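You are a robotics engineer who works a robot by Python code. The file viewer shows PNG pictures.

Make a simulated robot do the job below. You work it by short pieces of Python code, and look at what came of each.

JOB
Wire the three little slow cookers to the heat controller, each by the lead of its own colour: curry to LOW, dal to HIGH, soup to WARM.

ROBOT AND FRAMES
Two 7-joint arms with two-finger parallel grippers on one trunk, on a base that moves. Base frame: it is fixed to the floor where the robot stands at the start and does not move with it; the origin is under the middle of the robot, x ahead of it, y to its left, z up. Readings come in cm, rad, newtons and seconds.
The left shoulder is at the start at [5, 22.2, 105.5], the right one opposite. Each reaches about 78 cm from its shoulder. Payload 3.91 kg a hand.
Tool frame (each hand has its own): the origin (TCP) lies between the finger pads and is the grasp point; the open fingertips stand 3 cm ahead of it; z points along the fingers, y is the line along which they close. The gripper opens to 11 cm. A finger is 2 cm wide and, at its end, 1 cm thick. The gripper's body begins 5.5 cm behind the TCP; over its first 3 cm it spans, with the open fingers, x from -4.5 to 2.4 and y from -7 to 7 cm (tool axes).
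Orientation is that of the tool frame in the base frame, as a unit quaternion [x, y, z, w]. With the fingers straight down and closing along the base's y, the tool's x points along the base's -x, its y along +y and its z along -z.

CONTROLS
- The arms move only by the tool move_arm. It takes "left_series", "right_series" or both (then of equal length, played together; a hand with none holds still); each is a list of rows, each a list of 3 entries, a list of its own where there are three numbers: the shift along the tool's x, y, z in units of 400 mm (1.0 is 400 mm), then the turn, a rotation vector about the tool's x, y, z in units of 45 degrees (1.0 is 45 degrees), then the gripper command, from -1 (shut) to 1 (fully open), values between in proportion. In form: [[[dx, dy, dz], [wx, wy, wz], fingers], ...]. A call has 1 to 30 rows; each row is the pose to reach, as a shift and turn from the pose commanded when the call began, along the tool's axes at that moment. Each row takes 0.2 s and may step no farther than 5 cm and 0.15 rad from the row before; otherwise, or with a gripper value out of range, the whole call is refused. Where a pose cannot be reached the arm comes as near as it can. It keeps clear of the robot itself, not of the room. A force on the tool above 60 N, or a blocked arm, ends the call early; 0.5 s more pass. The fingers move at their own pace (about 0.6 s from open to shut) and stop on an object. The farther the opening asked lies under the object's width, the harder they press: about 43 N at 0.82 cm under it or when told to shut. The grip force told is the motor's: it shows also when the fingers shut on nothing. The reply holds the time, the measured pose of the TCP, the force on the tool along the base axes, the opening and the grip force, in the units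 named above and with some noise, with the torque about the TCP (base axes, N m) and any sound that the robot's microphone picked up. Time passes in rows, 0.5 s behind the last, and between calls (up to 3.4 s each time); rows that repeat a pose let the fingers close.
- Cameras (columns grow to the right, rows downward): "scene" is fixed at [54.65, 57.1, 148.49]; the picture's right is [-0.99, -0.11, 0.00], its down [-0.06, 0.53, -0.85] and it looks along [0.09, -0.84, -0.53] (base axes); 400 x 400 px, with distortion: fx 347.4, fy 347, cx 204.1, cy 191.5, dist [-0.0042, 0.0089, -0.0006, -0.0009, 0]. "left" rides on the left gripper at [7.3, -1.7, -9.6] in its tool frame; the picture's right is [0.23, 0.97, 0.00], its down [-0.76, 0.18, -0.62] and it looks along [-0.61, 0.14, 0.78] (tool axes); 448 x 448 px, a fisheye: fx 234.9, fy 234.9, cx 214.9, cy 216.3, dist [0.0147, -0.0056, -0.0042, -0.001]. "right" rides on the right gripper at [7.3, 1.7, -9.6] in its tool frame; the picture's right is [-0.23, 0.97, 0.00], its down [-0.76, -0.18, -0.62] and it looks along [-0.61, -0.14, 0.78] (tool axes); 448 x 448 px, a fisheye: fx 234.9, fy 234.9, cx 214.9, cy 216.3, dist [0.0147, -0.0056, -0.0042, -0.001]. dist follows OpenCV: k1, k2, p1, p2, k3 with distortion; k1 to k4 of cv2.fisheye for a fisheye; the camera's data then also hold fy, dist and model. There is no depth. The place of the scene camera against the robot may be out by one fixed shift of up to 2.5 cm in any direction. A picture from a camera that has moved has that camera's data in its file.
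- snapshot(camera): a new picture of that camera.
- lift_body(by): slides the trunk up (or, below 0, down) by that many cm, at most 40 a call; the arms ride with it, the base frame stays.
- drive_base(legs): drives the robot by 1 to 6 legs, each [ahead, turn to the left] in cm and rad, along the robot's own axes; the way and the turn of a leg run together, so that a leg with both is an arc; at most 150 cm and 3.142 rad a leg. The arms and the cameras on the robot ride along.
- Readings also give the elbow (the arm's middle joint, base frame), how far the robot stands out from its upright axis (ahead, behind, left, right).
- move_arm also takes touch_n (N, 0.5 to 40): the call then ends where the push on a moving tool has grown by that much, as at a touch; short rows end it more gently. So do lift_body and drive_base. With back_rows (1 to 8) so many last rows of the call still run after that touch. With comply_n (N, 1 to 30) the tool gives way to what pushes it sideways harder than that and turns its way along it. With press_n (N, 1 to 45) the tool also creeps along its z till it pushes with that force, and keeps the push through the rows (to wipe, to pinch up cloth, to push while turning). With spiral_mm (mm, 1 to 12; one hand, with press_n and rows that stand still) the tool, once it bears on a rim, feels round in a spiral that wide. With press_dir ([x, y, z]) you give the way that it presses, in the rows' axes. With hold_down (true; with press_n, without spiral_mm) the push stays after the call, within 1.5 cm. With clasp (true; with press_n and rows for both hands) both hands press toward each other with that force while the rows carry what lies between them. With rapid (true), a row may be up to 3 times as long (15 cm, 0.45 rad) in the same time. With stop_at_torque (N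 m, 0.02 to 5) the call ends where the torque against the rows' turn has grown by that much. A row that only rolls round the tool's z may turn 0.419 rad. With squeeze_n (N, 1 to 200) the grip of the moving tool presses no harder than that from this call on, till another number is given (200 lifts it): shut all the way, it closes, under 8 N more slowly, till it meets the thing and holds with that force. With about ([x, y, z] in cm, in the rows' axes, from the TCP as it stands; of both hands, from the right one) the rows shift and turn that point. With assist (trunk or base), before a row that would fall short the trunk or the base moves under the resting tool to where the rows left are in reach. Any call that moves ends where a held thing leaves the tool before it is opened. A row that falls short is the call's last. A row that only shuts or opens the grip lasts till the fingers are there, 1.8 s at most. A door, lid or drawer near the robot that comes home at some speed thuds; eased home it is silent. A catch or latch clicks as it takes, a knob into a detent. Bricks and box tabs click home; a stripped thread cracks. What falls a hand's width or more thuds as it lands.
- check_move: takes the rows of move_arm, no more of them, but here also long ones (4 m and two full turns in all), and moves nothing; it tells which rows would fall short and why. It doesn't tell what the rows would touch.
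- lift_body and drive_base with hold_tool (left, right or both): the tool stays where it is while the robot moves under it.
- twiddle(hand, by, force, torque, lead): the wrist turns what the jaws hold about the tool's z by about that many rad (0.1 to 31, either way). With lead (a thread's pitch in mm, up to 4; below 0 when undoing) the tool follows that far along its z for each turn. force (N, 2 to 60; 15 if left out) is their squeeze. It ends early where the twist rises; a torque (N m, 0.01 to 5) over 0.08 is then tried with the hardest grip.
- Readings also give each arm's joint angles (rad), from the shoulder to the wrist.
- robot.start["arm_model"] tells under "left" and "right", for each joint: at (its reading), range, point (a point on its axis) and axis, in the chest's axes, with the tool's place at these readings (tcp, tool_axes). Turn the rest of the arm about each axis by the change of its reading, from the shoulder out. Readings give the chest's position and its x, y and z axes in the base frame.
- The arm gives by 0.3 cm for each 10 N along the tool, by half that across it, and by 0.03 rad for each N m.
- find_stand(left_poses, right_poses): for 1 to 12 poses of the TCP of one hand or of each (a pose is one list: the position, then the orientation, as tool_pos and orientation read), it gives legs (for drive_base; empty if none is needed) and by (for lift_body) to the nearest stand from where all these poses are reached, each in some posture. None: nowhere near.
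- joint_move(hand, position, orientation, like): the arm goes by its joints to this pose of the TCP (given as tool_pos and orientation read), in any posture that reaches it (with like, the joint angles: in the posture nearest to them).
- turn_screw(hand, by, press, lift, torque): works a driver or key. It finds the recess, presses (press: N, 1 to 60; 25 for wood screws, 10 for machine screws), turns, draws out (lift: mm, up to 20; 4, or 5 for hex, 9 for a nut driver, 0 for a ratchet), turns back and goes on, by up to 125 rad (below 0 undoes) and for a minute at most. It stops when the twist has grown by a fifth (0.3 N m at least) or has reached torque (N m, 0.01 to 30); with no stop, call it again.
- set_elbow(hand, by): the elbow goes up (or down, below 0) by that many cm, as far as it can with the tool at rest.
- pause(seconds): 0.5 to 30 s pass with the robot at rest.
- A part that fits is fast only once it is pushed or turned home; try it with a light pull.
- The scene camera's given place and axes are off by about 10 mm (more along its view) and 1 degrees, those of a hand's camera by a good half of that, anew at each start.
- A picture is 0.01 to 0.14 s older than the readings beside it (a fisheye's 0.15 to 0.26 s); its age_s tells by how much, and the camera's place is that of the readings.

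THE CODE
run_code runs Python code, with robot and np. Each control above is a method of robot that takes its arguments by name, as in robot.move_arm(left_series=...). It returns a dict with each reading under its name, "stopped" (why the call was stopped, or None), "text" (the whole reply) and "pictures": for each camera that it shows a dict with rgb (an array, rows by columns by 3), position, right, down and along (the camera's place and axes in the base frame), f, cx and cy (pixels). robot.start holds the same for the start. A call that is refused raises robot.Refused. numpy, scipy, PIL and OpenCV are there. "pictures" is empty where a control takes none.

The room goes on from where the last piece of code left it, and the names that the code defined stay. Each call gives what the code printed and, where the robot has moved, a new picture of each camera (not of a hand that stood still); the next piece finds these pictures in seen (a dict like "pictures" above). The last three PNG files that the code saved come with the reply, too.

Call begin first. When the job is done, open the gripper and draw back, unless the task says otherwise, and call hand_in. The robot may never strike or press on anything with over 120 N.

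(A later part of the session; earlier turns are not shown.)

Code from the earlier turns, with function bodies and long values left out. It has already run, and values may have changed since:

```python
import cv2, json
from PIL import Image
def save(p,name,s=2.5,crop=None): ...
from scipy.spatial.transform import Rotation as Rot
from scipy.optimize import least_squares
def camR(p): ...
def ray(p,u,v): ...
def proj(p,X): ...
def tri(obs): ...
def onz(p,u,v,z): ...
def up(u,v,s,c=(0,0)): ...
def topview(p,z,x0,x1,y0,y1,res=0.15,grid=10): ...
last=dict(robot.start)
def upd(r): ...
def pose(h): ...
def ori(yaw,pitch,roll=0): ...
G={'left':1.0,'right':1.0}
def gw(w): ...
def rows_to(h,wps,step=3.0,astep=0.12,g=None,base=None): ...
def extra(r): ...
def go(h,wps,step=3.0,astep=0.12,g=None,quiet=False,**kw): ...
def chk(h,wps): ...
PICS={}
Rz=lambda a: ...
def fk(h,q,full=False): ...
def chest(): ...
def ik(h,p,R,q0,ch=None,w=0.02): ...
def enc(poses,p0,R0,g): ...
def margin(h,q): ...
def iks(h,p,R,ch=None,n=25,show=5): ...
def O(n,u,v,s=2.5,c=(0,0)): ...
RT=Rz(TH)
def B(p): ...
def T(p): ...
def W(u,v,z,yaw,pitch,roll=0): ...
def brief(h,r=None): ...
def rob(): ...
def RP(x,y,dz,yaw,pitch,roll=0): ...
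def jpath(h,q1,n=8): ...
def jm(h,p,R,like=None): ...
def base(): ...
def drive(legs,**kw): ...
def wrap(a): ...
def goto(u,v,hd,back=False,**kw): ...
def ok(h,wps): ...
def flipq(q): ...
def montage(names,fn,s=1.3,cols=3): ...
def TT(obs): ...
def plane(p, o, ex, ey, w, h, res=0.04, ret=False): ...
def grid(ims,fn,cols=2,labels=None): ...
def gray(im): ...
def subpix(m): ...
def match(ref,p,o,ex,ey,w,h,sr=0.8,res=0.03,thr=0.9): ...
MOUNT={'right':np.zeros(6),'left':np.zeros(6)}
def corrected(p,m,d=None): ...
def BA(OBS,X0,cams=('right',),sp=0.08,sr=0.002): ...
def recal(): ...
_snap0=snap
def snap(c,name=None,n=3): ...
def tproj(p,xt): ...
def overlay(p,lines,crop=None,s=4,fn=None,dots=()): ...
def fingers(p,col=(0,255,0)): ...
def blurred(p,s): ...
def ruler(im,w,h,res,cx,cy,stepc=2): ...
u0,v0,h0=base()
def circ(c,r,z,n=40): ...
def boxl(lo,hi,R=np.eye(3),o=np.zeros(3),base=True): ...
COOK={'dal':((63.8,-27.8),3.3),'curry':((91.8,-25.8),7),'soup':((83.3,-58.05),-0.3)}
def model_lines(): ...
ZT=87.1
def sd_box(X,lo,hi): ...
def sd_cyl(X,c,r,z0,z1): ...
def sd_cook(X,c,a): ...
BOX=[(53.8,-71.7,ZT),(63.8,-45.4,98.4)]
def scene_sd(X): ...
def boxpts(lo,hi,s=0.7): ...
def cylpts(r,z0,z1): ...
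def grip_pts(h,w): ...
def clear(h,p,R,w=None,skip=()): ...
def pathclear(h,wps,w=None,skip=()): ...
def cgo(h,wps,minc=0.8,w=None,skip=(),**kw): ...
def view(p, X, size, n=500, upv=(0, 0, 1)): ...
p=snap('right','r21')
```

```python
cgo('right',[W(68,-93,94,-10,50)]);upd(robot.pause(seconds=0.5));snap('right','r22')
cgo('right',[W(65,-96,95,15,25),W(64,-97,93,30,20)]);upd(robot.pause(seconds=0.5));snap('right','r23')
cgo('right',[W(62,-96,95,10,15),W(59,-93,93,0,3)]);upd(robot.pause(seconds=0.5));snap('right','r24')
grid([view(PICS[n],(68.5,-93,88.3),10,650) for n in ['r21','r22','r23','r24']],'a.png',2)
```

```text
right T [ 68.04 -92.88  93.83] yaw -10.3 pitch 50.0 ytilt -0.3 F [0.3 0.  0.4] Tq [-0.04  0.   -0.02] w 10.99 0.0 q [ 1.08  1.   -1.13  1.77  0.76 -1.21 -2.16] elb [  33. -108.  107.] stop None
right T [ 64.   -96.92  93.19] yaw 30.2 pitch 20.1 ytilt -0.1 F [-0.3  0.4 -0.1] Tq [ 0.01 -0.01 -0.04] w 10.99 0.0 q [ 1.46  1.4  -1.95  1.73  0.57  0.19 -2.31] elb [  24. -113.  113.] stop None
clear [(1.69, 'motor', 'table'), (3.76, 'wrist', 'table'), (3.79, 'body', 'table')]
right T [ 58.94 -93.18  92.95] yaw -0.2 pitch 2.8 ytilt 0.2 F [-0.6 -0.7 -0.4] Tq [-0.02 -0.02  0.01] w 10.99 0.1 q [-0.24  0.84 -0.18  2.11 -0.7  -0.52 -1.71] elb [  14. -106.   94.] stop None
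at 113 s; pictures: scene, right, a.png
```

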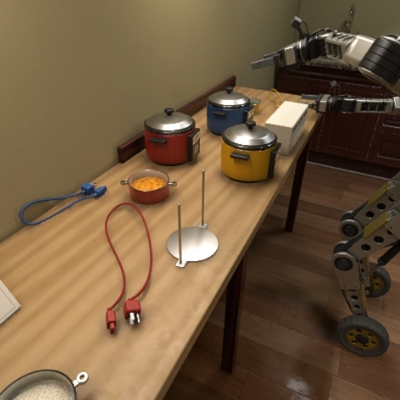

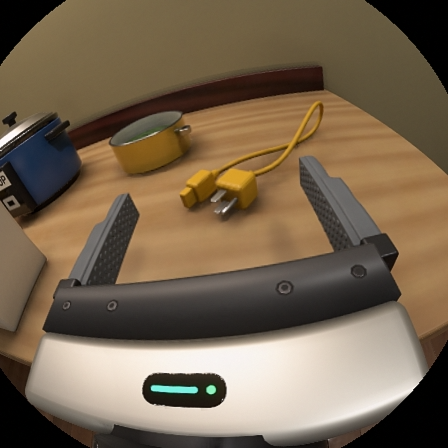

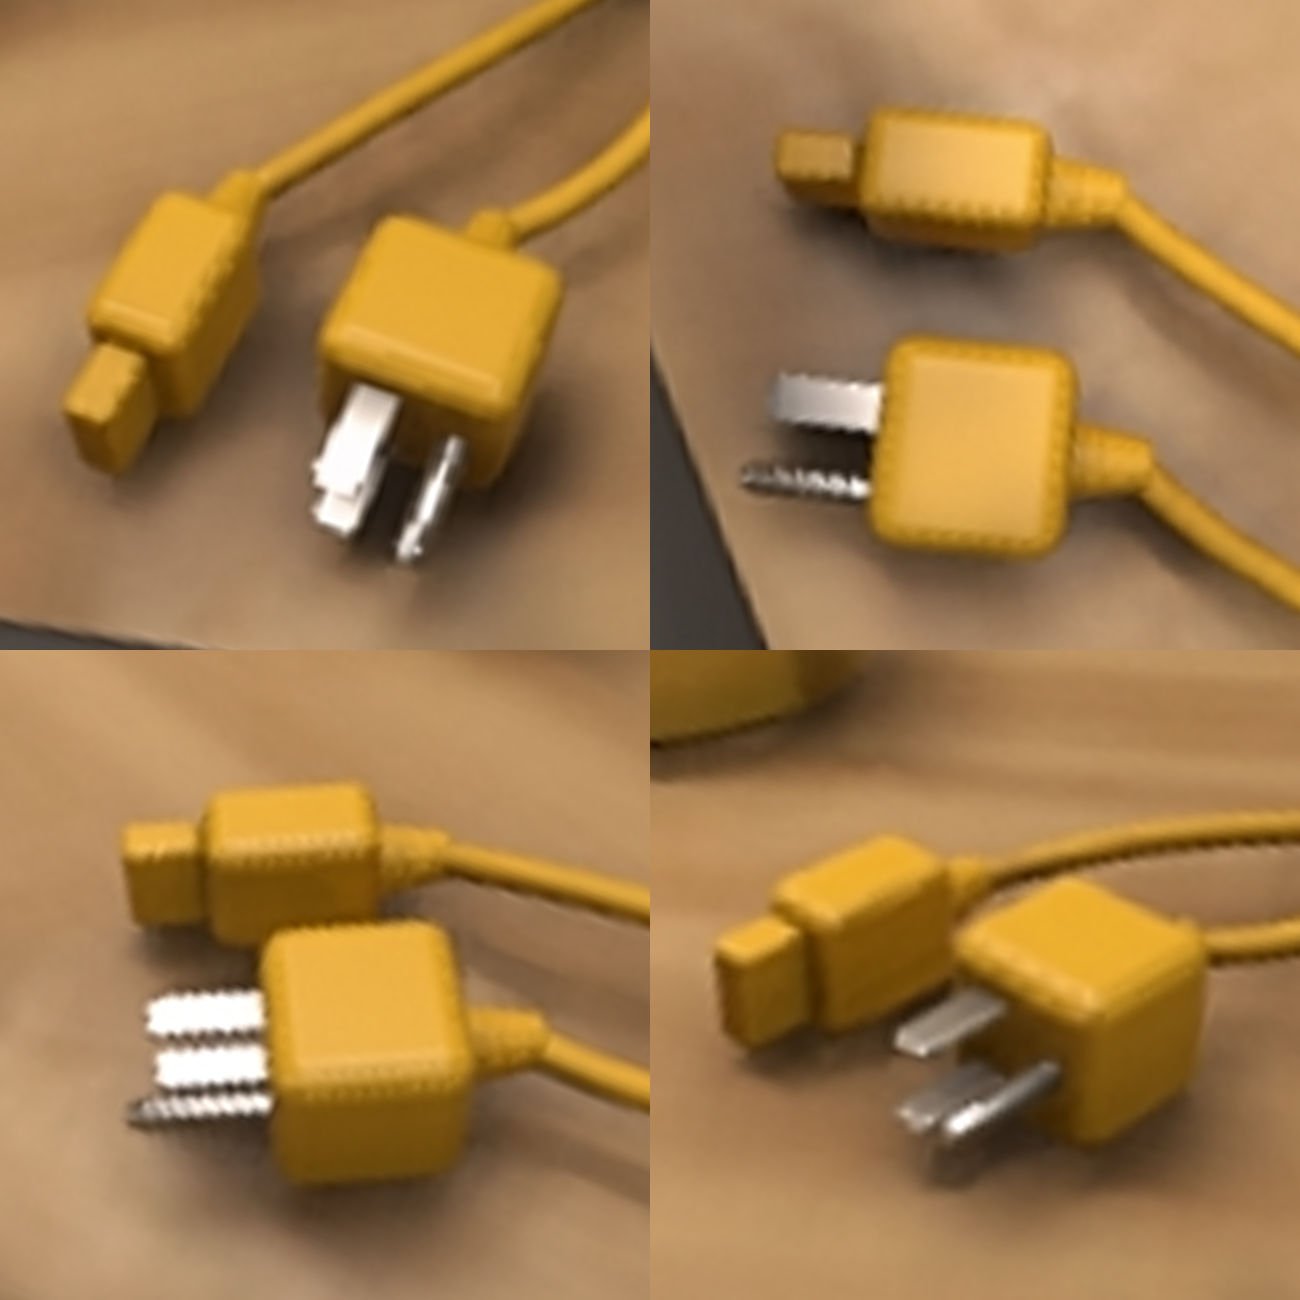

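```python
def rbox(Y,c,h,r):
    q=np.abs(Y-np.array(c))-(np.array(h)-r)
    return np.linalg.norm(np.maximum(q,0),axis=-1)+np.minimum(q.max(-1),0)-r
def xcyl(Y,x0,x1,r0,r1,c=(0,0)):
    t=np.clip((Y[...,0]-x0)/(x1-x0),0,1)
    q=np.stack([np.hypot(Y[...,1]-c[0],Y[...,2]-c[1])-(r0+(r1-r0)*t),np.abs(Y[...,0]-(x0+x1)/2)-abs(x1-x0)/2],-1)
    return np.linalg.norm(np.maximum(q,0),axis=-1)+np.minimum(q.max(-1),0)
# object frame: x = way of insertion, y = left, z = up when plugged in; origin on the seating face
DIM={'conn':np.array([2.8,2.4,1.7,1.3,1.8,0.8,1.2,0.3]),'plug':np.array([2.8,2.6,3.0,1.2,0.3])}
def sdf(kind,Y,d=None):
    d=DIM[kind] if d is None else d
    if kind=='conn':
        L,Wb,Hb,Ln,Wn,Hn,Lr,r=d
        return np.minimum.reduce([rbox(Y,(-L/2,0,0),(L/2,Wb/2,Hb/2),r),rbox(Y,(Ln/2-.3,0,0),(Ln/2+.3,Wn/2,Hn/2),0.1),xcyl(Y,-L+.2,-L-Lr,0.55,0.42)])
    L,Wb,Hb,Lr,r=d
    return np.minimum(rbox(Y,(-L/2,0,0),(L/2,Wb/2,Hb/2),r),xcyl(Y,-L+.2,-L-Lr,0.55,0.42))
PIN={'zb':0.5,'zg':-0.69,'lb':1.65,'lg':2.05}
def wire(kind,o,R,col=(0,255,0)):
    d=DIM[kind];L=boxl((-d[0],-d[1]/2,-d[2]/2),(0,d[1]/2,d[2]/2),R,o)
    if kind=='conn': L+=boxl((0,-d[4]/2,-d[5]/2),(d[3],d[4]/2,d[5]/2),R,o)
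    else:
        for s in(1,-1): L.append((np.array([[0,s*.635,PIN['zb']-.32],[PIN['lb'],s*.635,PIN['zb']-.32],[PIN['lb'],s*.635,PIN['zb']+.32],[0,s*.635,PIN['zb']+.32]])@R.T+o)@RT.T)
        L.append((np.array([[0,0,PIN['zg']],[PIN['lg'],0,PIN['zg']]])@R.T+o)@RT.T)
    return [(l,col) for l in L]
def colorness(rgb,col):
    f=rgb.astype(np.float32)+4;r,g,b=f[...,0],f[...,1],f[...,2]
    if col=='y': return ((r+g)/2-b)/((r+g)/2)-0.6
    if col=='r': return (r-(g+b)/2)/r-0.47
    if col=='b': return (b-r)/(b+r)-0.13
def rays(p,uv):
    x=(uv[:,0]-p['cx'])/p['f'];y=(uv[:,1]-p['cy'])/p['fy'];td=np.hypot(x,y)+1e-9;t=td;k=p['dist']
    for _ in range(12): t=td/(1+k[0]*t**2+k[1]*t**4+k[2]*t**6+k[3]*t**8)
    d=np.stack([np.sin(t)*x/td,np.sin(t)*y/td,np.cos(t)],-1)@camR(p).T
    return T(p['position']),d@RT
def contour(p,col,X,rad=4.5,thr=0.0):
    c=proj(p,B(X));r=int(rad*235/np.linalg.norm(B(X)-p['position'])*1.2)+3
    x0,y0=max(0,int(c[0])-r),max(0,int(c[1])-r);im=p['rgb'][y0:int(c[1])+r,x0:int(c[0])+r];s=4
    im=cv2.resize(im,None,fx=s,fy=s,interpolation=cv2.INTER_CUBIC)
    m=(cv2.GaussianBlur(colorness(im,col),(0,0),1.5)>thr).astype(np.uint8)
    cs,_=cv2.findContours(m,cv2.RETR_LIST,cv2.CHAIN_APPROX_NONE);cs=[c_[::3,0] for c_ in cs if len(c_)>60]
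    if not cs: return np.zeros((0,2))
    return (np.vstack(cs)+.5)/s-.5+[x0,y0]
def sil(kind,o,R,c,dirs,d=None):
    ctr=o+R@[-1.2,0,0];t0=dirs@(ctr-c);ts=t0[:,None]+np.linspace(-3.6,3.6,73)
    Y=(c+dirs[:,None]*ts[...,None]-o)@R
    s=sdf(kind,Y,d);i=s.argmin(1);return s.min(1),Y[np.arange(len(i)),i]
def occl(c,dirs,hands,m=0.12):
    bad=np.zeros(len(dirs),bool)
    for t,R,w in hands:
        ts=np.arange(3,40,0.15);Y=((c+dirs[:,None]*ts[None,:,None])@RT.T-t)@R;Y[...,1]=np.abs(Y[...,1])
        s=np.minimum.reduce([rbox(Y,(0,w/2+.55,1.5),(1,.5,1.55),.01),rbox(Y,(0,w/2+.85,-2.7),(1,.8,2.8),.01),rbox(Y,(0,0,-7.7),(2.4,7,2.3),.01)])
        bad|=s.min(1)<m
    return bad
def fit(kind,col,ps,o,R,dims=False,gate=(0.5,0.25,0.12),hands=None,prior=(1.0,0.3),thr=0.0,show=None,size=8,quiet=False,extra_res=None):
    o=np.array(o,float);R=R.copy();d=DIM[kind].copy();C=[];o0,R0=o.copy(),R.copy()
    for p in ps:
        uv=contour(p,col,o+R@[-1,0,0],thr=thr);c,dirs=rays(p,uv)
        hs=hands if hands is not None else p.get('hands',[])
        if len(hs) and len(uv): k=~occl(c,dirs,hs);uv,dirs=uv[k],dirs[k]
        C.append((uv,c,dirs))
    for g in gate:
        sel=[]
        for uv,c,dirs in C:
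            if len(uv)==0: sel.append(np.zeros(0,bool));continue
            s,Y=sil(kind,o,R,c,dirs,d);sel.append((np.abs(s)<g)&(Y[:,0]>-d[0]-0.9))
        def f(x):
            o2=o+x[:3];R2=Rot.from_rotvec(x[3:6]).as_matrix()@R;d2=d+x[6:] if dims else d
            r=[sil(kind,o2,R2,c,dirs[k],d2)[0]/0.04 for (uv,c,dirs),k in zip(C,sel) if k.any()]
            r+=[(o2-o0)/prior[0]*3,Rot.from_matrix(R2@R0.T).as_rotvec()/prior[1]*3]
            if dims: r.append((d2-DIM[kind])/0.2)
            if extra_res: r.append(extra_res(o2,R2))
            return np.concatenate(r)
        n=6+(len(d) if dims else 0)
        s=least_squares(f,np.zeros(n),loss='soft_l1',max_nfev=12,jac=lambda x:np.stack([(f(x+e*2e-3)-f(x-e*2e-3))/4e-3 for e in np.eye(n)],1))
        o=o+s.x[:3];R=Rot.from_rotvec(s.x[3:6]).as_matrix()@R
        if dims: d=d+s.x[6:]
    if not quiet: print(kind,'o',o.round(2),'ypr',ypr(R),'n',[int(k.sum()) for k in sel],'med res %.3f'%(np.median(np.abs(s.fun))*0.04),d.round(2) if dims else '')
    if dims: DIM[kind]=d
    if show:
        ims=[]
        for p,(uv,c,dirs),k in zip(ps,C,sel): ims.append(zoom(p,o+R@[-0.7,0,0],size,wire(kind,o,R),uv[k]))
        grid(ims,show,2 if len(ims)!=3 else 3)
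    return o,R
def zoom(p,X,size,lines=(),uv=None,n=560):
    c=proj(p,B(X));r=size/2*235/np.linalg.norm(B(X)-p['position']);s=n/(2*r);x0,y0=c-r
    im=cv2.warpAffine(p['rgb'],np.array([[s,0,-x0*s],[0,s,-y0*s]]),(n,n),flags=cv2.INTER_CUBIC)
    for L,col in lines:
        L=np.asarray(L,float);Q=np.concatenate([np.linspace(L[i],L[i+1],4) for i in range(len(L)-1)])
        cv2.polylines(im,[np.round((proj(p,Q)-[x0,y0])*s*16).astype(np.int32)],False,col,1,cv2.LINE_AA,4)
    if uv is not None:
        for q in (uv-[x0,y0])*s: cv2.circle(im,(int(q[0]),int(q[1])),1,(255,0,255),-1)
    return im
def ypr(R): return Rot.from_matrix(R).as_euler('ZYX',degrees=True).round(1)
def YPR(y,p,r): return Rot.from_euler('ZYX',[y,p,r],degrees=True).as_matrix()
ps=[PICS[n] for n in ['r21','r22','r23','r24']]
oc,Rc=fit('conn','y',ps,[68.7,-90.3,88.3],YPR(138,0,90),show='a.png')
op,Rp=fit('plug','y',ps,[66.6,-93.8,88.4],YPR(138,0,-90),show='b.png')
```

```text
conn o [ 68.44 -90.09  88.24] ypr [141.2  -1.5  87.1] n [161, 161, 64, 82] med res 0.043 
plug o [ 66.49 -93.67  88.45] ypr [139.8   3.7 -94.3] n [131, 175, 95, 93] med res 0.041
at 113 s; pictures: a.png, b.png
```

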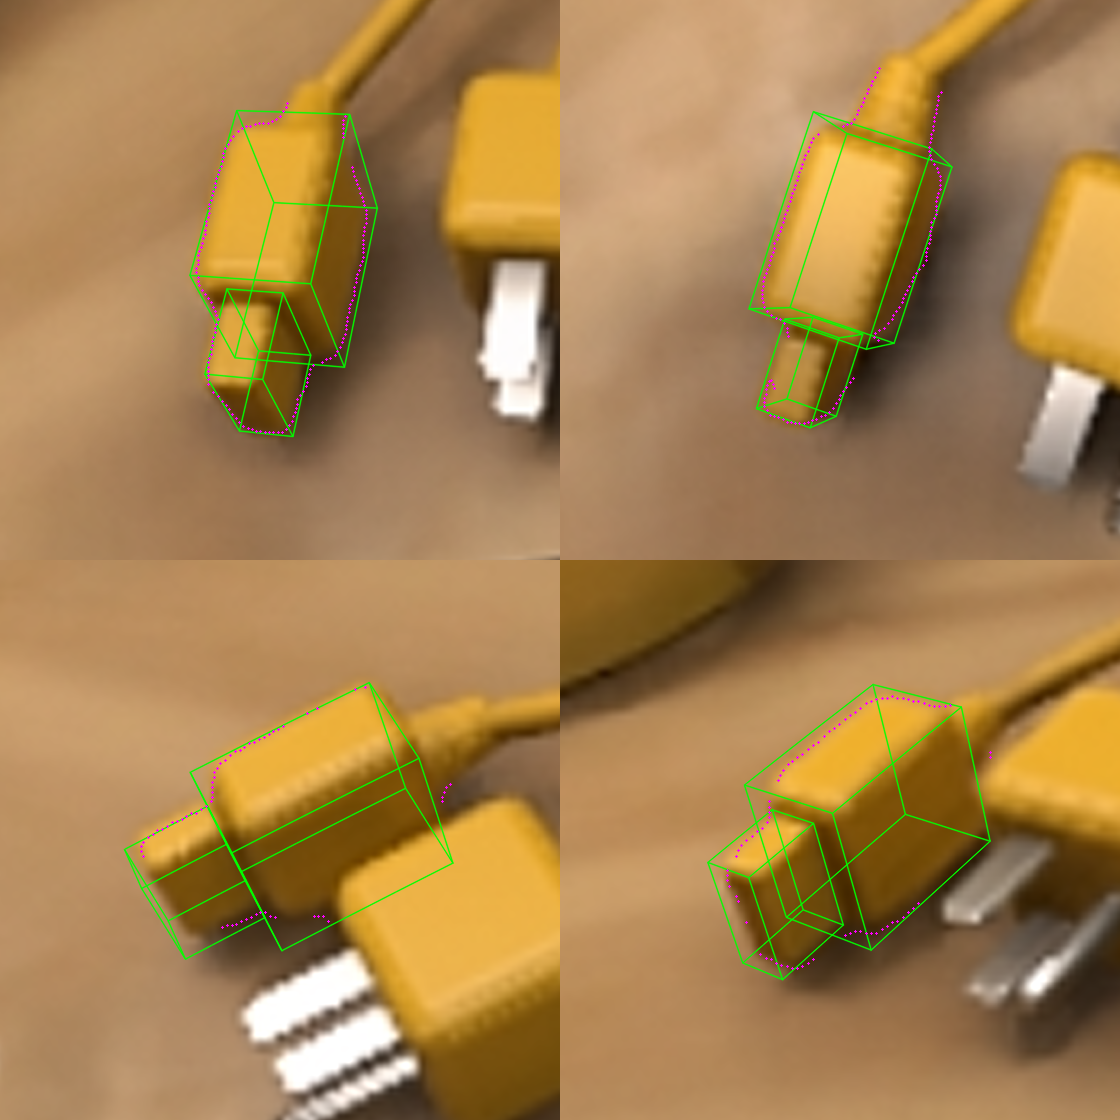

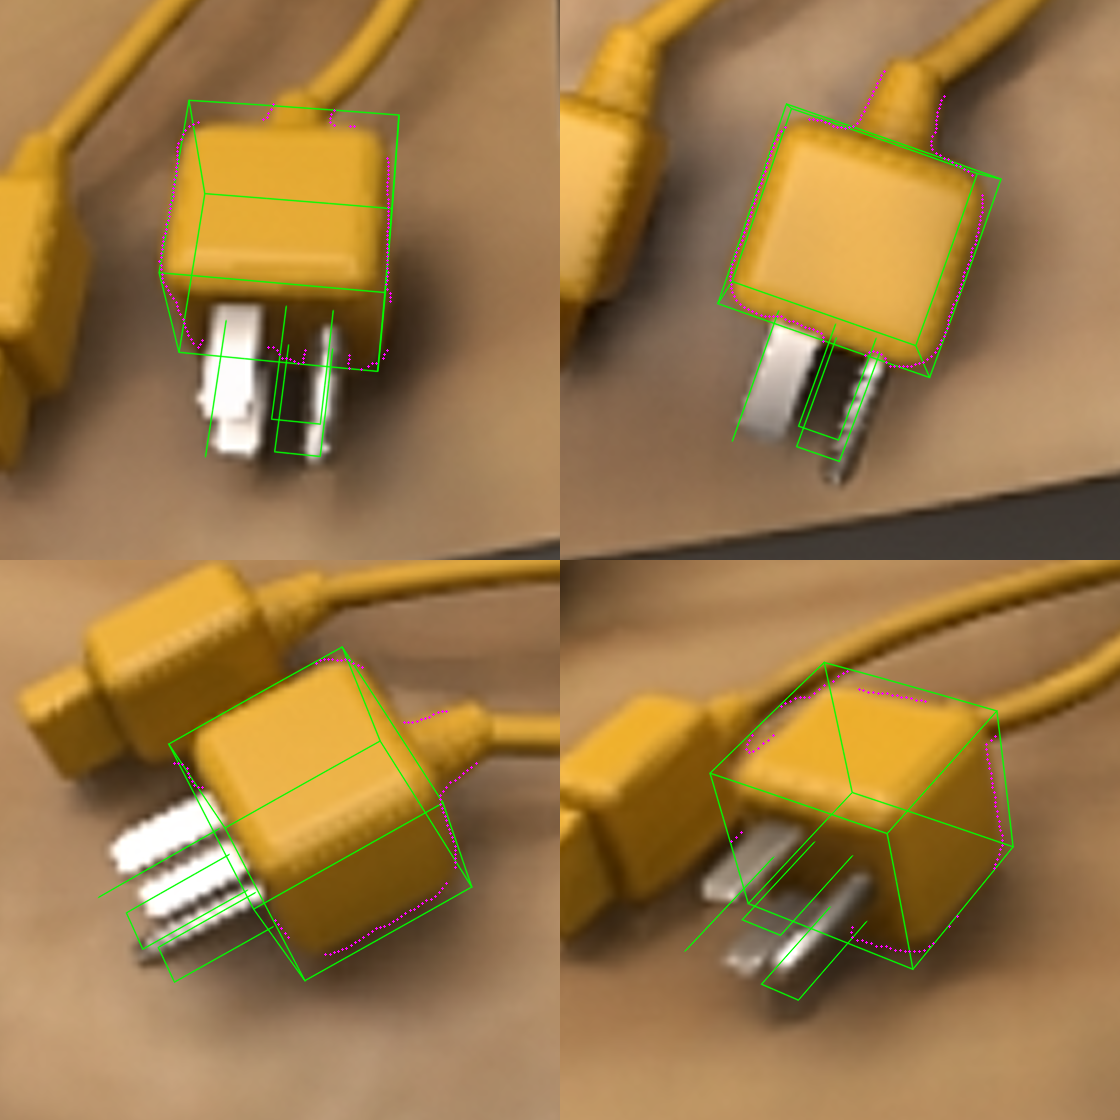

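```python
flat=lambda o,R: np.array([R[2,0],R[2,2]])/0.001
oc,Rc=fit('conn','y',ps,oc,YPR(141,0,90),dims=True,gate=(0.4,0.3,0.2,0.12),thr=0.07,show='a.png',extra_res=flat)
op,Rp=fit('plug','y',ps,op,YPR(140,0,90),dims=True,gate=(0.4,0.3,0.2,0.12),thr=0.07,show='b.png',extra_res=flat)
```

```text
conn o [ 68.97 -90.57  88.2 ] ypr [141.4  -0.   90.9] n [198, 238, 157, 113] med res 0.010 [ 1.91  2.29  1.3   2.45  7.2   0.02  1.34 -0.24]
plug o [ 66.63 -93.83  88.51] ypr [140.    0.9  89.4] n [167, 130, 147, 122] med res 0.037 [ 2.25  2.5   2.77  1.49 -0.21]
at 113 s; pictures: a.png, b.png
```

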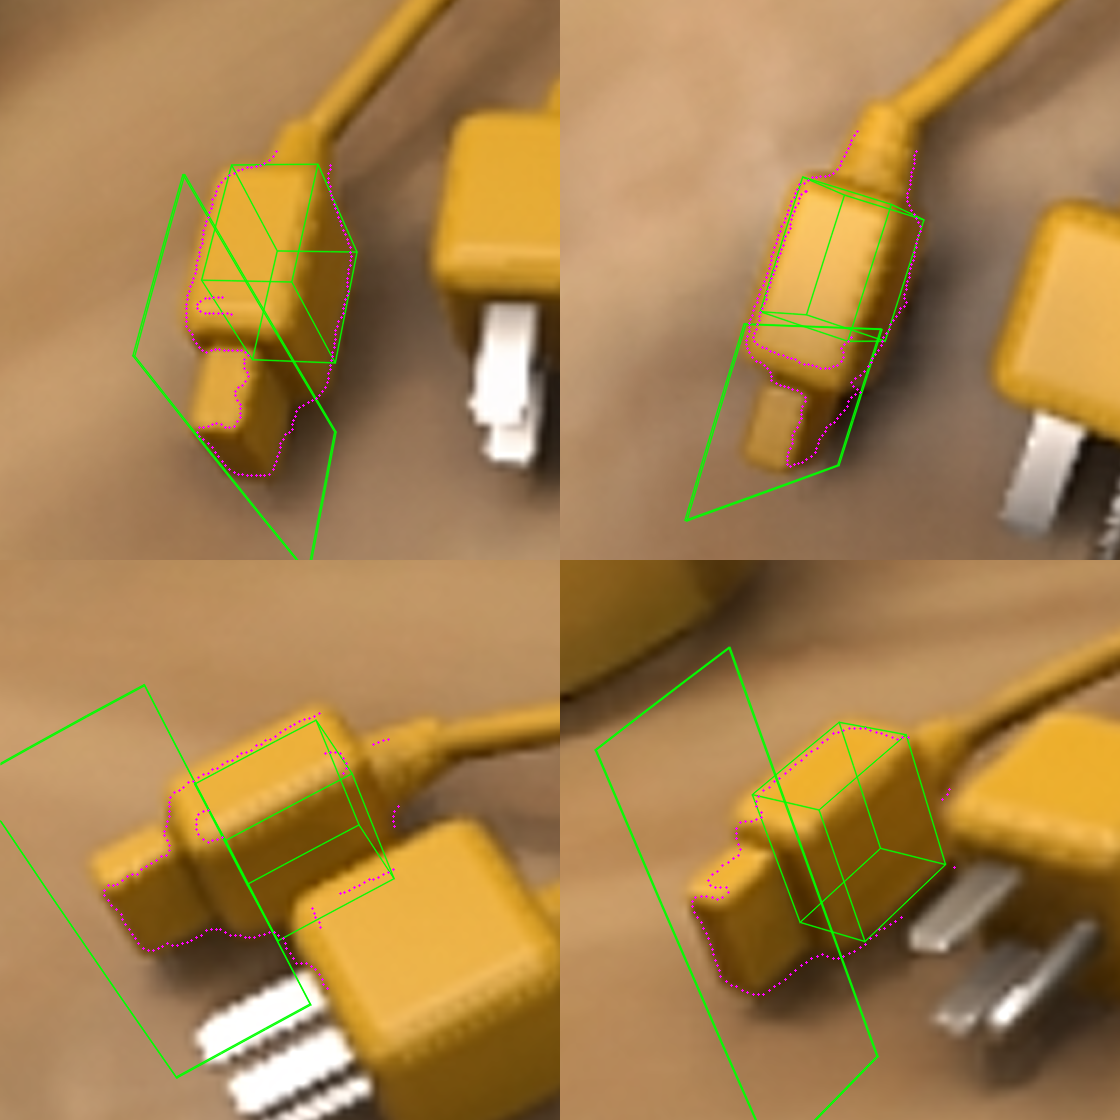

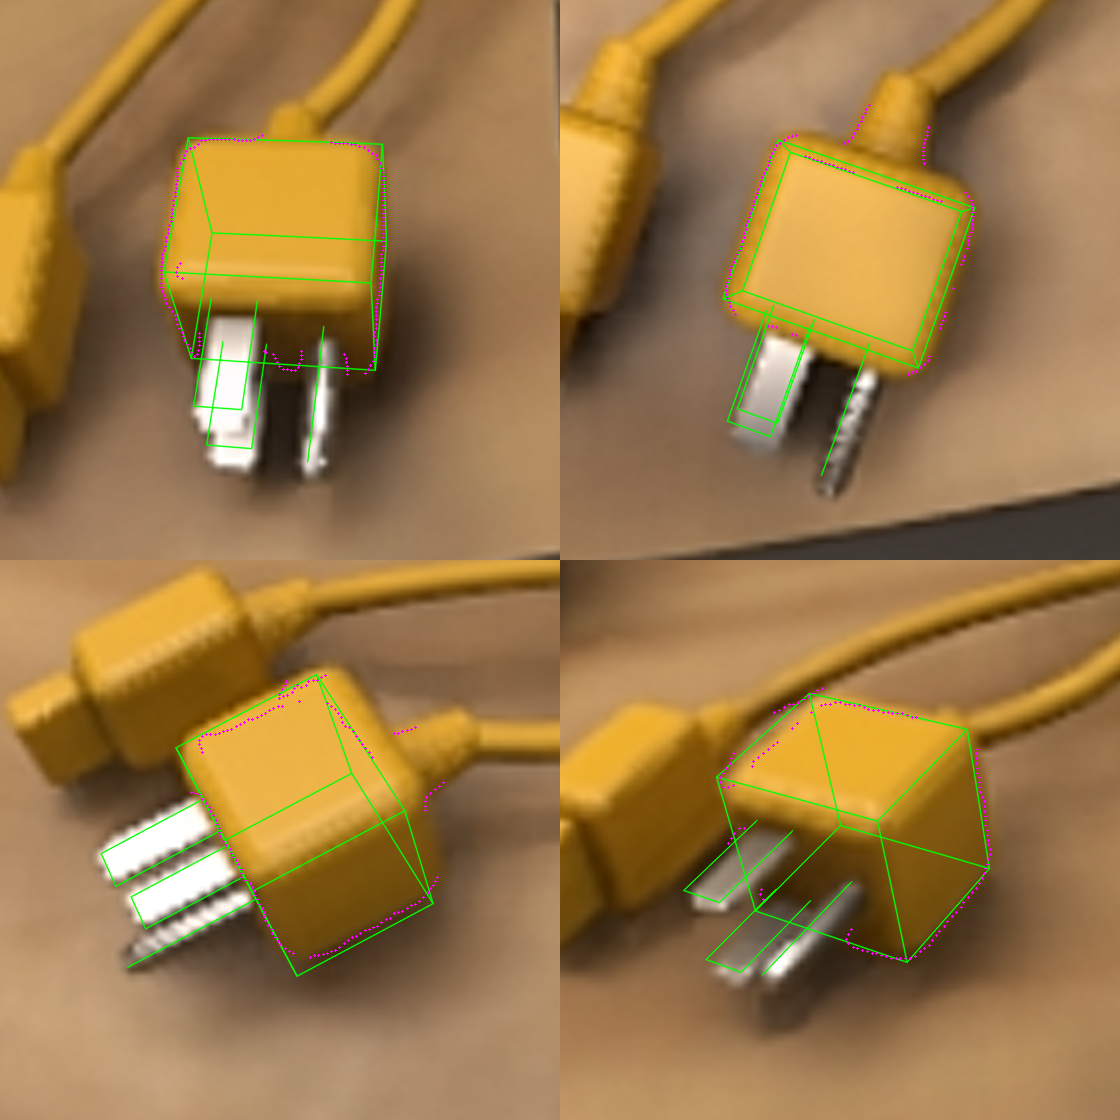

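```python
DIM={'conn':np.array([2.6,2.2,1.55,1.25,1.7,0.7,1.15,0.3]),'plug':np.array([2.55,2.6,2.9,1.15,0.3])}
oc,Rc=fit('conn','y',ps,[68.44,-90.09,88.24],YPR(141,0,90),gate=(0.3,0.15),extra_res=flat)
op,Rp=fit('plug','y',ps,[66.49,-93.67,88.45],YPR(140,0,90),gate=(0.3,0.15),extra_res=flat)
def rect(p,o,ex,ey,w=7,h=4,res=0.0115): return ruler(plane(p,o,ex,ey,w,h,res),w,h,res,0,0,0.5)
ims=[rect(PICS['r22'],oc+[0,0,0.8],Rc[:,0],-Rc[:,2]),rect(PICS['r22'],op+[0,0,0.0],Rp[:,0],-Rp[:,2]),
     rect(PICS['r24'],oc,Rc[:,0]*-1,Rc[:,1]),rect(PICS['r22'],op+[0,0,1.0],Rp[:,0],-Rp[:,2]),
     rect(PICS['r21'],oc+Rc[:,0]*1.25,-Rc[:,2]*-1,Rc[:,1]),rect(PICS['r23'],op-Rp[:,2]*1.2,-Rp[:,0],Rp[:,1])]
grid(ims,'a.png',2)
grid([zoom(p,(oc+op)/2,11,wire('conn',oc,Rc)+wire('plug',op,Rp),n=640) for p in ps],'b.png',2)
```

```text
conn o [ 68.37 -90.13  88.43] ypr [140.9   0.1  91. ] n [157, 203, 91, 74] med res 0.064 
plug o [ 66.47 -93.75  88.6 ] ypr [140.7   0.9  90. ] n [167, 173, 85, 106] med res 0.059
at 113 s; pictures: a.png, b.png
```

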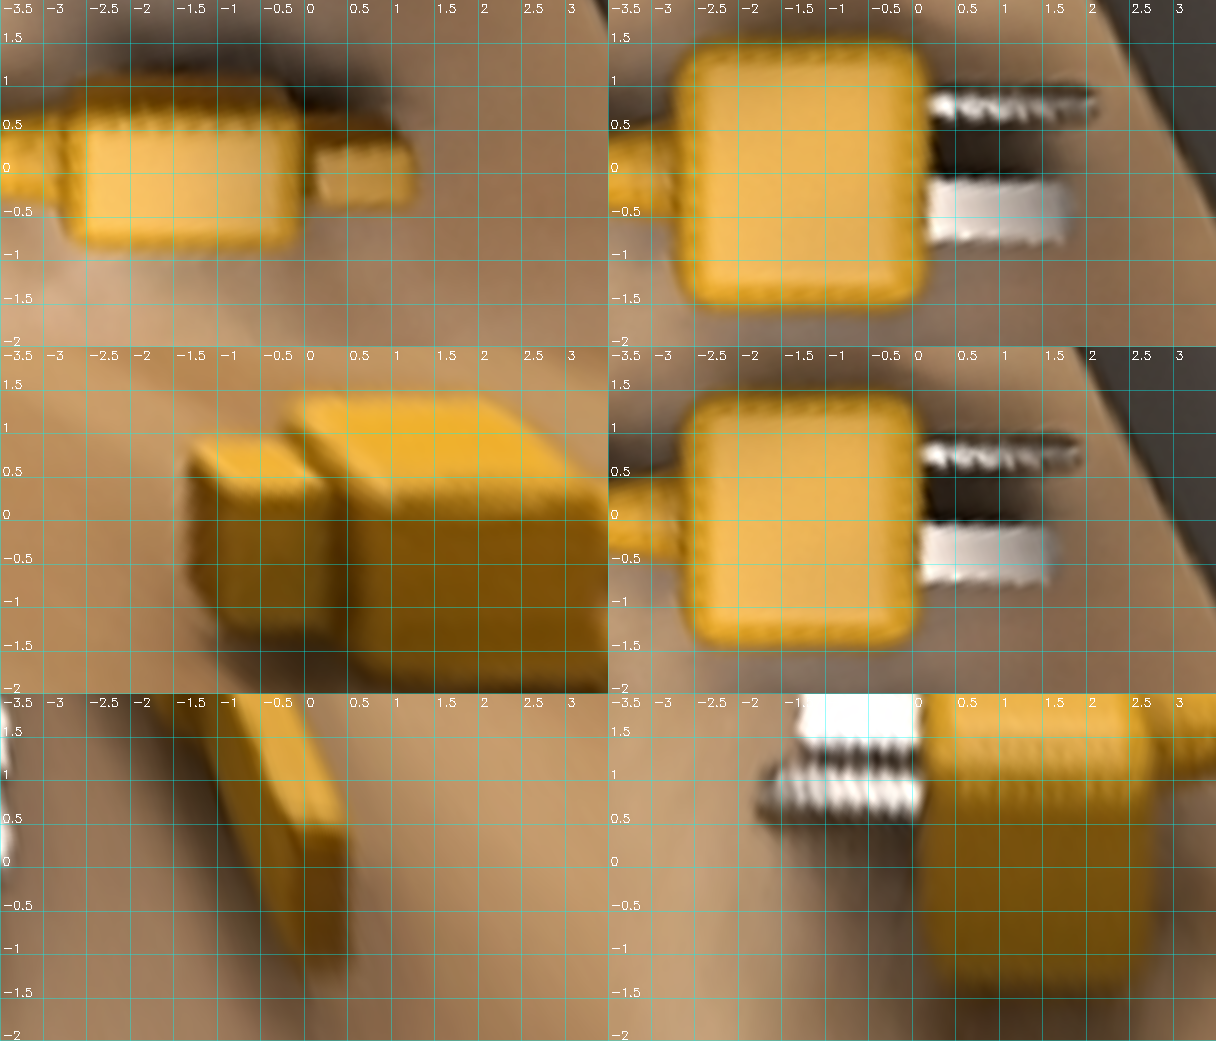

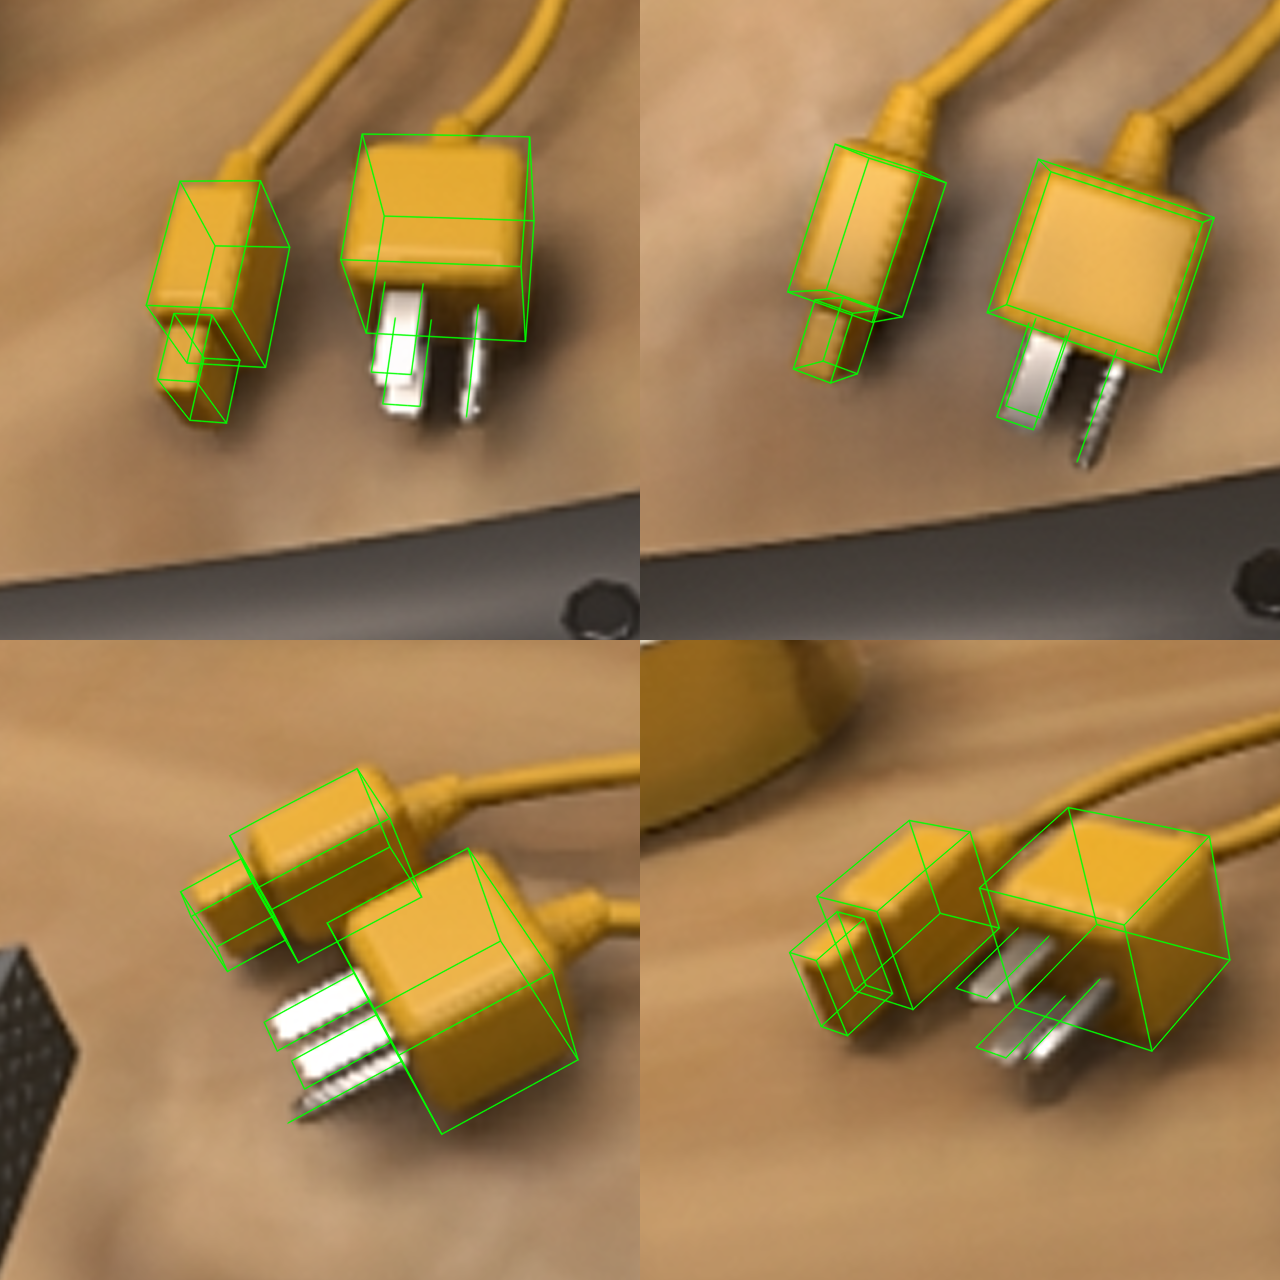

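```python
DIM={'conn':np.array([2.8,2.3,1.6,1.3,1.7,0.75,1.15,0.3]),'plug':np.array([2.8,2.6,2.95,1.15,0.3])}
PIN={'zb':0.41,'zg':-0.78,'lb':1.55,'lg':1.95}
INLET={'dal':(np.array([53.81,-28.38,91.6]),3.3),'curry':(np.array([81.88,-27.0,91.6]),7),'soup':(np.array([73.38,-58.0,91.6]),-0.3)}
def grasp_T(pitch,gx,gz,flip=False,roll=0):
    # tool pose in the object frame: grasp point gx behind the seating face, gz ahead of the TCP
    R=ori(0,pitch,180 if flip else 0);R=Rot.from_euler('x',roll,degrees=True).as_matrix()@R
    return np.array([-gx,0,0])-R[:,2]*gz,R
def tool_for(o,Ro,g): return B(o+Ro@g[0]),RT@Ro@g[1]
for k in ('soup','curry'):
    o,a=INLET[k];Ro=Rz(a)
    for flip in (False,True):
        for pitch in ((55,60,65,70,75,80) if not flip else (75,80,85,90)):
            for gz in (2.0,2.4):
                g=grasp_T(pitch,1.6,gz,flip);res=[]
                for back in (0,1.8):
                    res.append([c for c in clear('right',*tool_for(o-Ro[:,0]*back,Ro,g),w=2.3) if c[1]!='fing'][0])
                print(k,flip,pitch,gz,res)
```

```text
soup False 55 2.0 [(-1.14, 'motor', 'box'), (-2.2, 'motor', 'box')]
soup False 55 2.4 [(-1.31, 'motor', 'box'), (-2.38, 'motor', 'box')]
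soup False 60 2.0 [(-0.66, 'motor', 'box'), (-1.81, 'motor', 'box')]
soup False 60 2.4 [(-0.53, 'motor', 'box'), (-1.68, 'motor', 'box')]
soup False 65 2.0 [(-0.11, 'motor', 'box'), (-1.32, 'motor', 'box')]
soup False 65 2.4 [(-0.0, 'motor', 'box'), (-1.25, 'motor', 'box')]
soup False 70 2.0 [(0.73, 'motor', 'box'), (-0.68, 'motor', 'box')]
soup False 70 2.4 [(0.66, 'motor', 'box'), (-0.77, 'motor', 'box')]
soup False 75 2.0 [(1.44, 'motor', 'box'), (-0.12, 'motor', 'box')]
soup False 75 2.4 [(1.44, 'motor', 'box'), (-0.23, 'motor', 'box')]
soup False 80 2.0 [(1.57, 'body', 'soup'), (0.43, 'motor', 'box')]
soup False 80 2.4 [(1.73, 'body', 'soup'), (0.41, 'motor', 'box')]
soup True 75 2.0 [(0.32, 'motor', 'soup'), (1.77, 'body', 'box')]
soup True 75 2.4 [(0.43, 'motor', 'soup'), (1.79, 'body', 'box')]
soup True 80 2.0 [(-0.4, 'motor', 'soup'), (1.4, 'motor', 'soup')]
soup True 80 2.4 [(-0.14, 'motor', 'soup'), (1.47, 'motor', 'soup')]
soup True 85 2.0 [(-0.84, 'motor', 'soup'), (0.7, 'motor', 'soup')]
soup True 85 2.4 [(-0.71, 'motor', 'soup'), (0.73, 'motor', 'soup')]
soup True 90 2.0 [(-1.2, 'motor', 'soup'), (0.03, 'motor', 'soup')]
soup True 90 2.4 [(-0.88, 'motor', 'soup'), (0.03, 'motor', 'soup')]
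curry False 55 2.0 [(-2.2, 'motor', 'dal'), (-3.26, 'motor', 'dal')]
curry False 55 2.4 [(-2.15, 'motor', 'dal'), (-3.21, 'motor', 'dal')]
curry False 60 2.0 [(-1.62, 'motor', 'dal'), (-2.77, 'motor', 'dal')]
curry False 60 2.4 [(-1.5, 'motor', 'dal'), (-2.65, 'motor', 'dal')]
curry False 65 2.0 [(-0.86, 'motor', 'dal'), (-2.04, 'motor', 'dal')]
curry False 65 2.4 [(-0.87, 'motor', 'dal'), (-2.12, 'motor', 'dal')]
curry False 70 2.0 [(-0.14, 'motor', 'dal'), (-1.39, 'motor', 'dal')]
curry False 70 2.4 [(-0.17, 'motor', 'dal'), (-1.53, 'motor', 'dal')]
curry False 75 2.0 [(0.69, 'motor', 'dal'), (-0.78, 'motor', 'dal')]
curry False 75 2.4 [(0.64, 'motor', 'dal'), (-0.88, 'motor', 'dal')]
curry False 80 2.0 [(1.49, 'motor', 'dal'), (-0.17, 'motor', 'dal')]
curry False 80 2.4 [(1.5, 'motor', 'dal'), (-0.18, 'motor', 'dal')]
curry True 75 2.0 [(-1.52, 'cam', 'dal'), (-1.64, 'cam', 'dal')]
curry True 75 2.4 [(-1.59, 'cam', 'dal'), (-1.59, 'cam', 'dal')]
curry True 80 2.0 [(-1.02, 'cam', 'dal'), (-1.09, 'cam', 'dal')]
curry True 80 2.4 [(-0.69, 'cam', 'dal'), (-0.69, 'cam', 'dal')]
curry True 85 2.0 [(-0.84, 'motor', 'curry'), (-0.15, 'cam', 'dal')]
curry True 85 2.4 [(-0.67, 'motor', 'curry'), (0.24, 'cam', 'dal')]
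curry True 90 2.0 [(-1.2, 'motor', 'curry'), (0.1, 'motor', 'curry')]
curry True 90 2.4 [(-0.84, 'motor', 'curry'), (0.1, 'motor', 'curry')]
at 113 s; pictures: none, as the robot has not moved
```

```python
cgo('right',[W(58,-92,104,0,10),W(60,-88,120,0,20)])
S=snap('scene','s1',5)
kp=[((63.7,-27.85,104.5),(752,368)),((91.8,-25.8,104.5),(507,330)),((83.2,-58.05,104.5),(688,266)),((53.8,-45.4,98.4),(878,383)),((63.8,-45.4,98.4),(797,368)),((53.8,-71.7,98.4),(925,314)),((63.8,-71.7,98.4),(855,303)),((53.8,-45.4,87.1),(865,466)),((63.6,5.7,104.3),(610,511)),((61.8,20.6,104.2),(537,612)),((77.9,-4.07,91.2),(524,551)),((91.5,2.3,91),(369,547)),((103.8,-119,92.9),(708,229))]
def f(m): q=corrected(S,m);return np.r_[np.concatenate([proj(q,B(X_))-np.array(up(u,v,3)) for X_,(u,v) in kp]),m[:3]/4]
s=least_squares(f,np.zeros(6),loss='soft_l1');print(s.x,s.fun.round(1));MOUNT['scene']=s.x
S=corrected(S,s.x);PICS['s1']=S
def snap(c,name=None,n=3):
    p=corrected(_snap0(c,None,n),MOUNT[c])
    p['hands']=[(*pose(h),last[h+'_width']) for h in ('left','right')]
    if name: PICS[name]=p
    return p
im=plane(S,[25,-50,60],[-1,0,0],[0,0,1],70,120,0.14);Image.fromarray(ruler(im,70,120,0.14,-25,60,10)).save('a.png')
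Image.fromarray(topview(S,ZT+0.5,50,125,-60,40,0.1,0)).save('b.png')
for nm,u,v,z in [('red conn',333,950,88.3),('red plug',398,920,88.5),('blue plug',263,566,88.5),('blue conn',300,575,88.3),('red apex',385,610,87.5)]: print(nm,T(onz(S,*up(u,v,3),z)))
rob()
```

```text
right T [ 60.08 -87.91 119.95] yaw 0.1 pitch 20.0 ytilt -0.1 F [ 0.1 -0.2  0.7] Tq [ 0.02 -0.03  0.  ] w 10.99 0.0 q [ 1.06  0.96 -0.45  2.28  0.71 -1.57 -2.33] elb [  34. -108.  108.] stop None
[ 0.201  1.998  3.213 -0.015  0.013 -0.005] [-0.2 -0.2  0.4 -0.1  0.4 -0.1  0.1 -0.5 -0.4 -0.5  0.3  0.3 -0.5  0.2 -0.2  0.8  0.  -0.3  0.1  0.2 -0.6 -0.2  0.4  0.7  0.2 -0.1  0.1  0.5  0.8]
red conn [66.447 39.876 88.3  ]
red plug [64.006 36.213 88.5  ]
blue plug [101.814   6.621  88.5  ]
blue conn [97.655  6.021 88.3  ]
red apex [87.244  6.282 87.5  ]
robot u,v,hd [ 11.9 -62. ] 0.2 chest [ 11.7 -62.1 114.7] out [56.4, 29.3, 51.0, 53.4] [-38.7, 9.5]
at 115 s; pictures: scene, right, a.png, b.png
```

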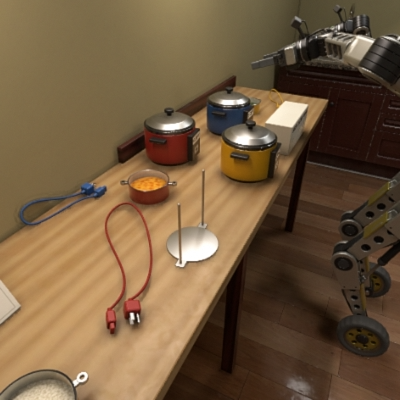

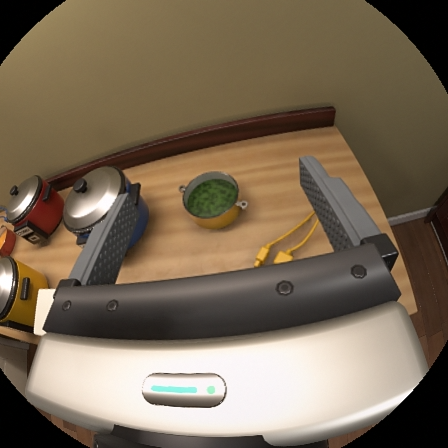

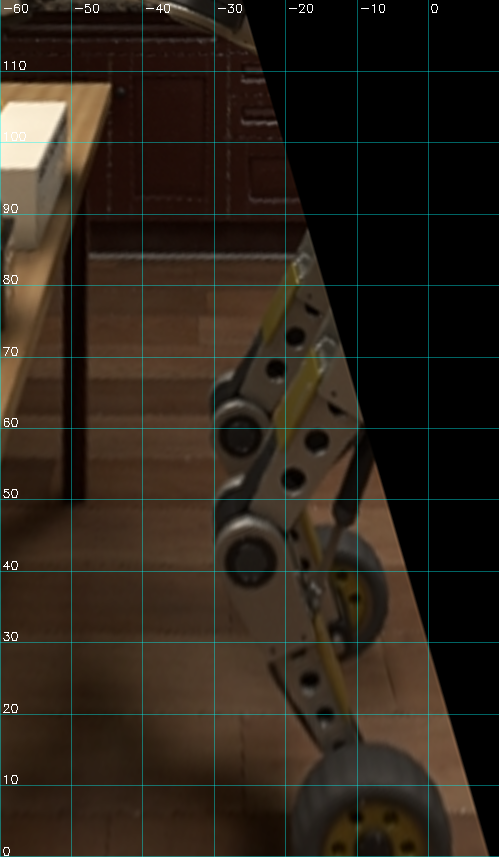

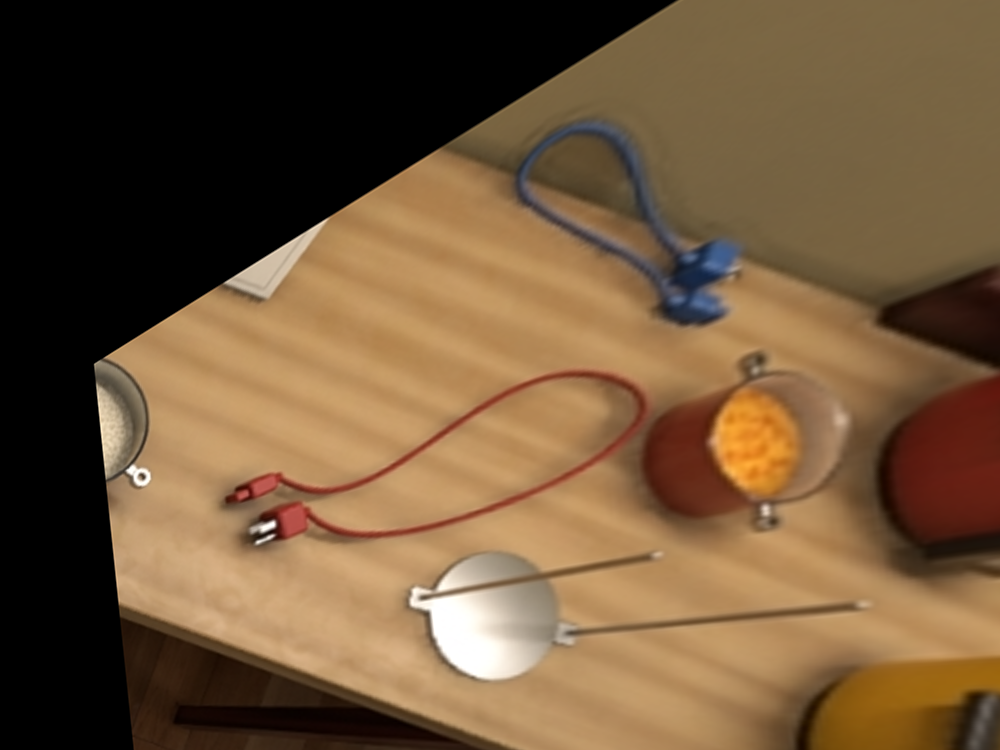

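```python
def armclear(h,q=None,ch=None):
    c,C=ch or chest();q=last[h+'_joint angles'] if q is None else q
    p,R,pts,_=fk(h,q,True);L=np.vstack([np.linspace(pts[1],pts[3],15),np.linspace(pts[3],pts[5],15)])@C.T+c
    return min((round(float(d.min())-5,1),k) for k,d in scene_sd(L@RT).items())
r=upd(robot.lift_body(by=8));extra(r);brief('left');brief('right');rob()
goto(8,20,0)
brief('left');brief('right')
```

```text
left T [ 64.74 -42.14 128.08] yaw -0.7 pitch 20.2 ytilt -0.2 F [-0.1  0.2 -1.3] Tq [-0.   -0.02 -0.01] w 10.98 0.0 q [ 2.34  0.89 -2.03  2.1   0.83 -1.07 -1.68] elb [ 31. -18. 136.] stop None
right T [ 60.11 -87.91 127.93] yaw 0.0 pitch 20.1 ytilt -0.1 F [-0.1  0.1  0. ] Tq [-0.01 -0.04  0.  ] w 10.99 0.0 q [ 1.05  0.96 -0.44  2.28  0.71 -1.57 -2.33] elb [  33. -108.  115.] stop None
robot u,v,hd [ 11.9 -62. ] 0.2 chest [ 11.8 -61.9 122.6] out [56.4, 29.3, 51.0, 53.4] [-46.7, 1.5]
legs 92.191771888618 82.09775236411517 -92.69418934036547
stop None
robot u,v,hd [ 7.3 20.5] 1.3 chest [  7.6  20.5 122.6] out [56.4, 29.3, 51.0, 53.4] [-46.8, 1.5]
left T [ 60.15  41.01 127.99] yaw 0.3 pitch 20.0 ytilt -0.2 F [-0.   0.4  0.6] Tq [-0.    0.04 -0.02] w 10.98 0.1 q [ 2.34  0.89 -2.03  2.1   0.83 -1.07 -1.68] elb [ 27.  65. 136.] stop None
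right T [ 56.2   -4.96 128.01] yaw 0.8 pitch 19.9 ytilt -0.2 F [-0.3 -0.   0.7] Tq [-0.01  0.03 -0.01] w 10.99 0.1 q [ 1.06  0.96 -0.45  2.28  0.71 -1.57 -2.33] elb [ 30. -25. 115.] stop None
at 129 s; pictures: scene, right, left
```

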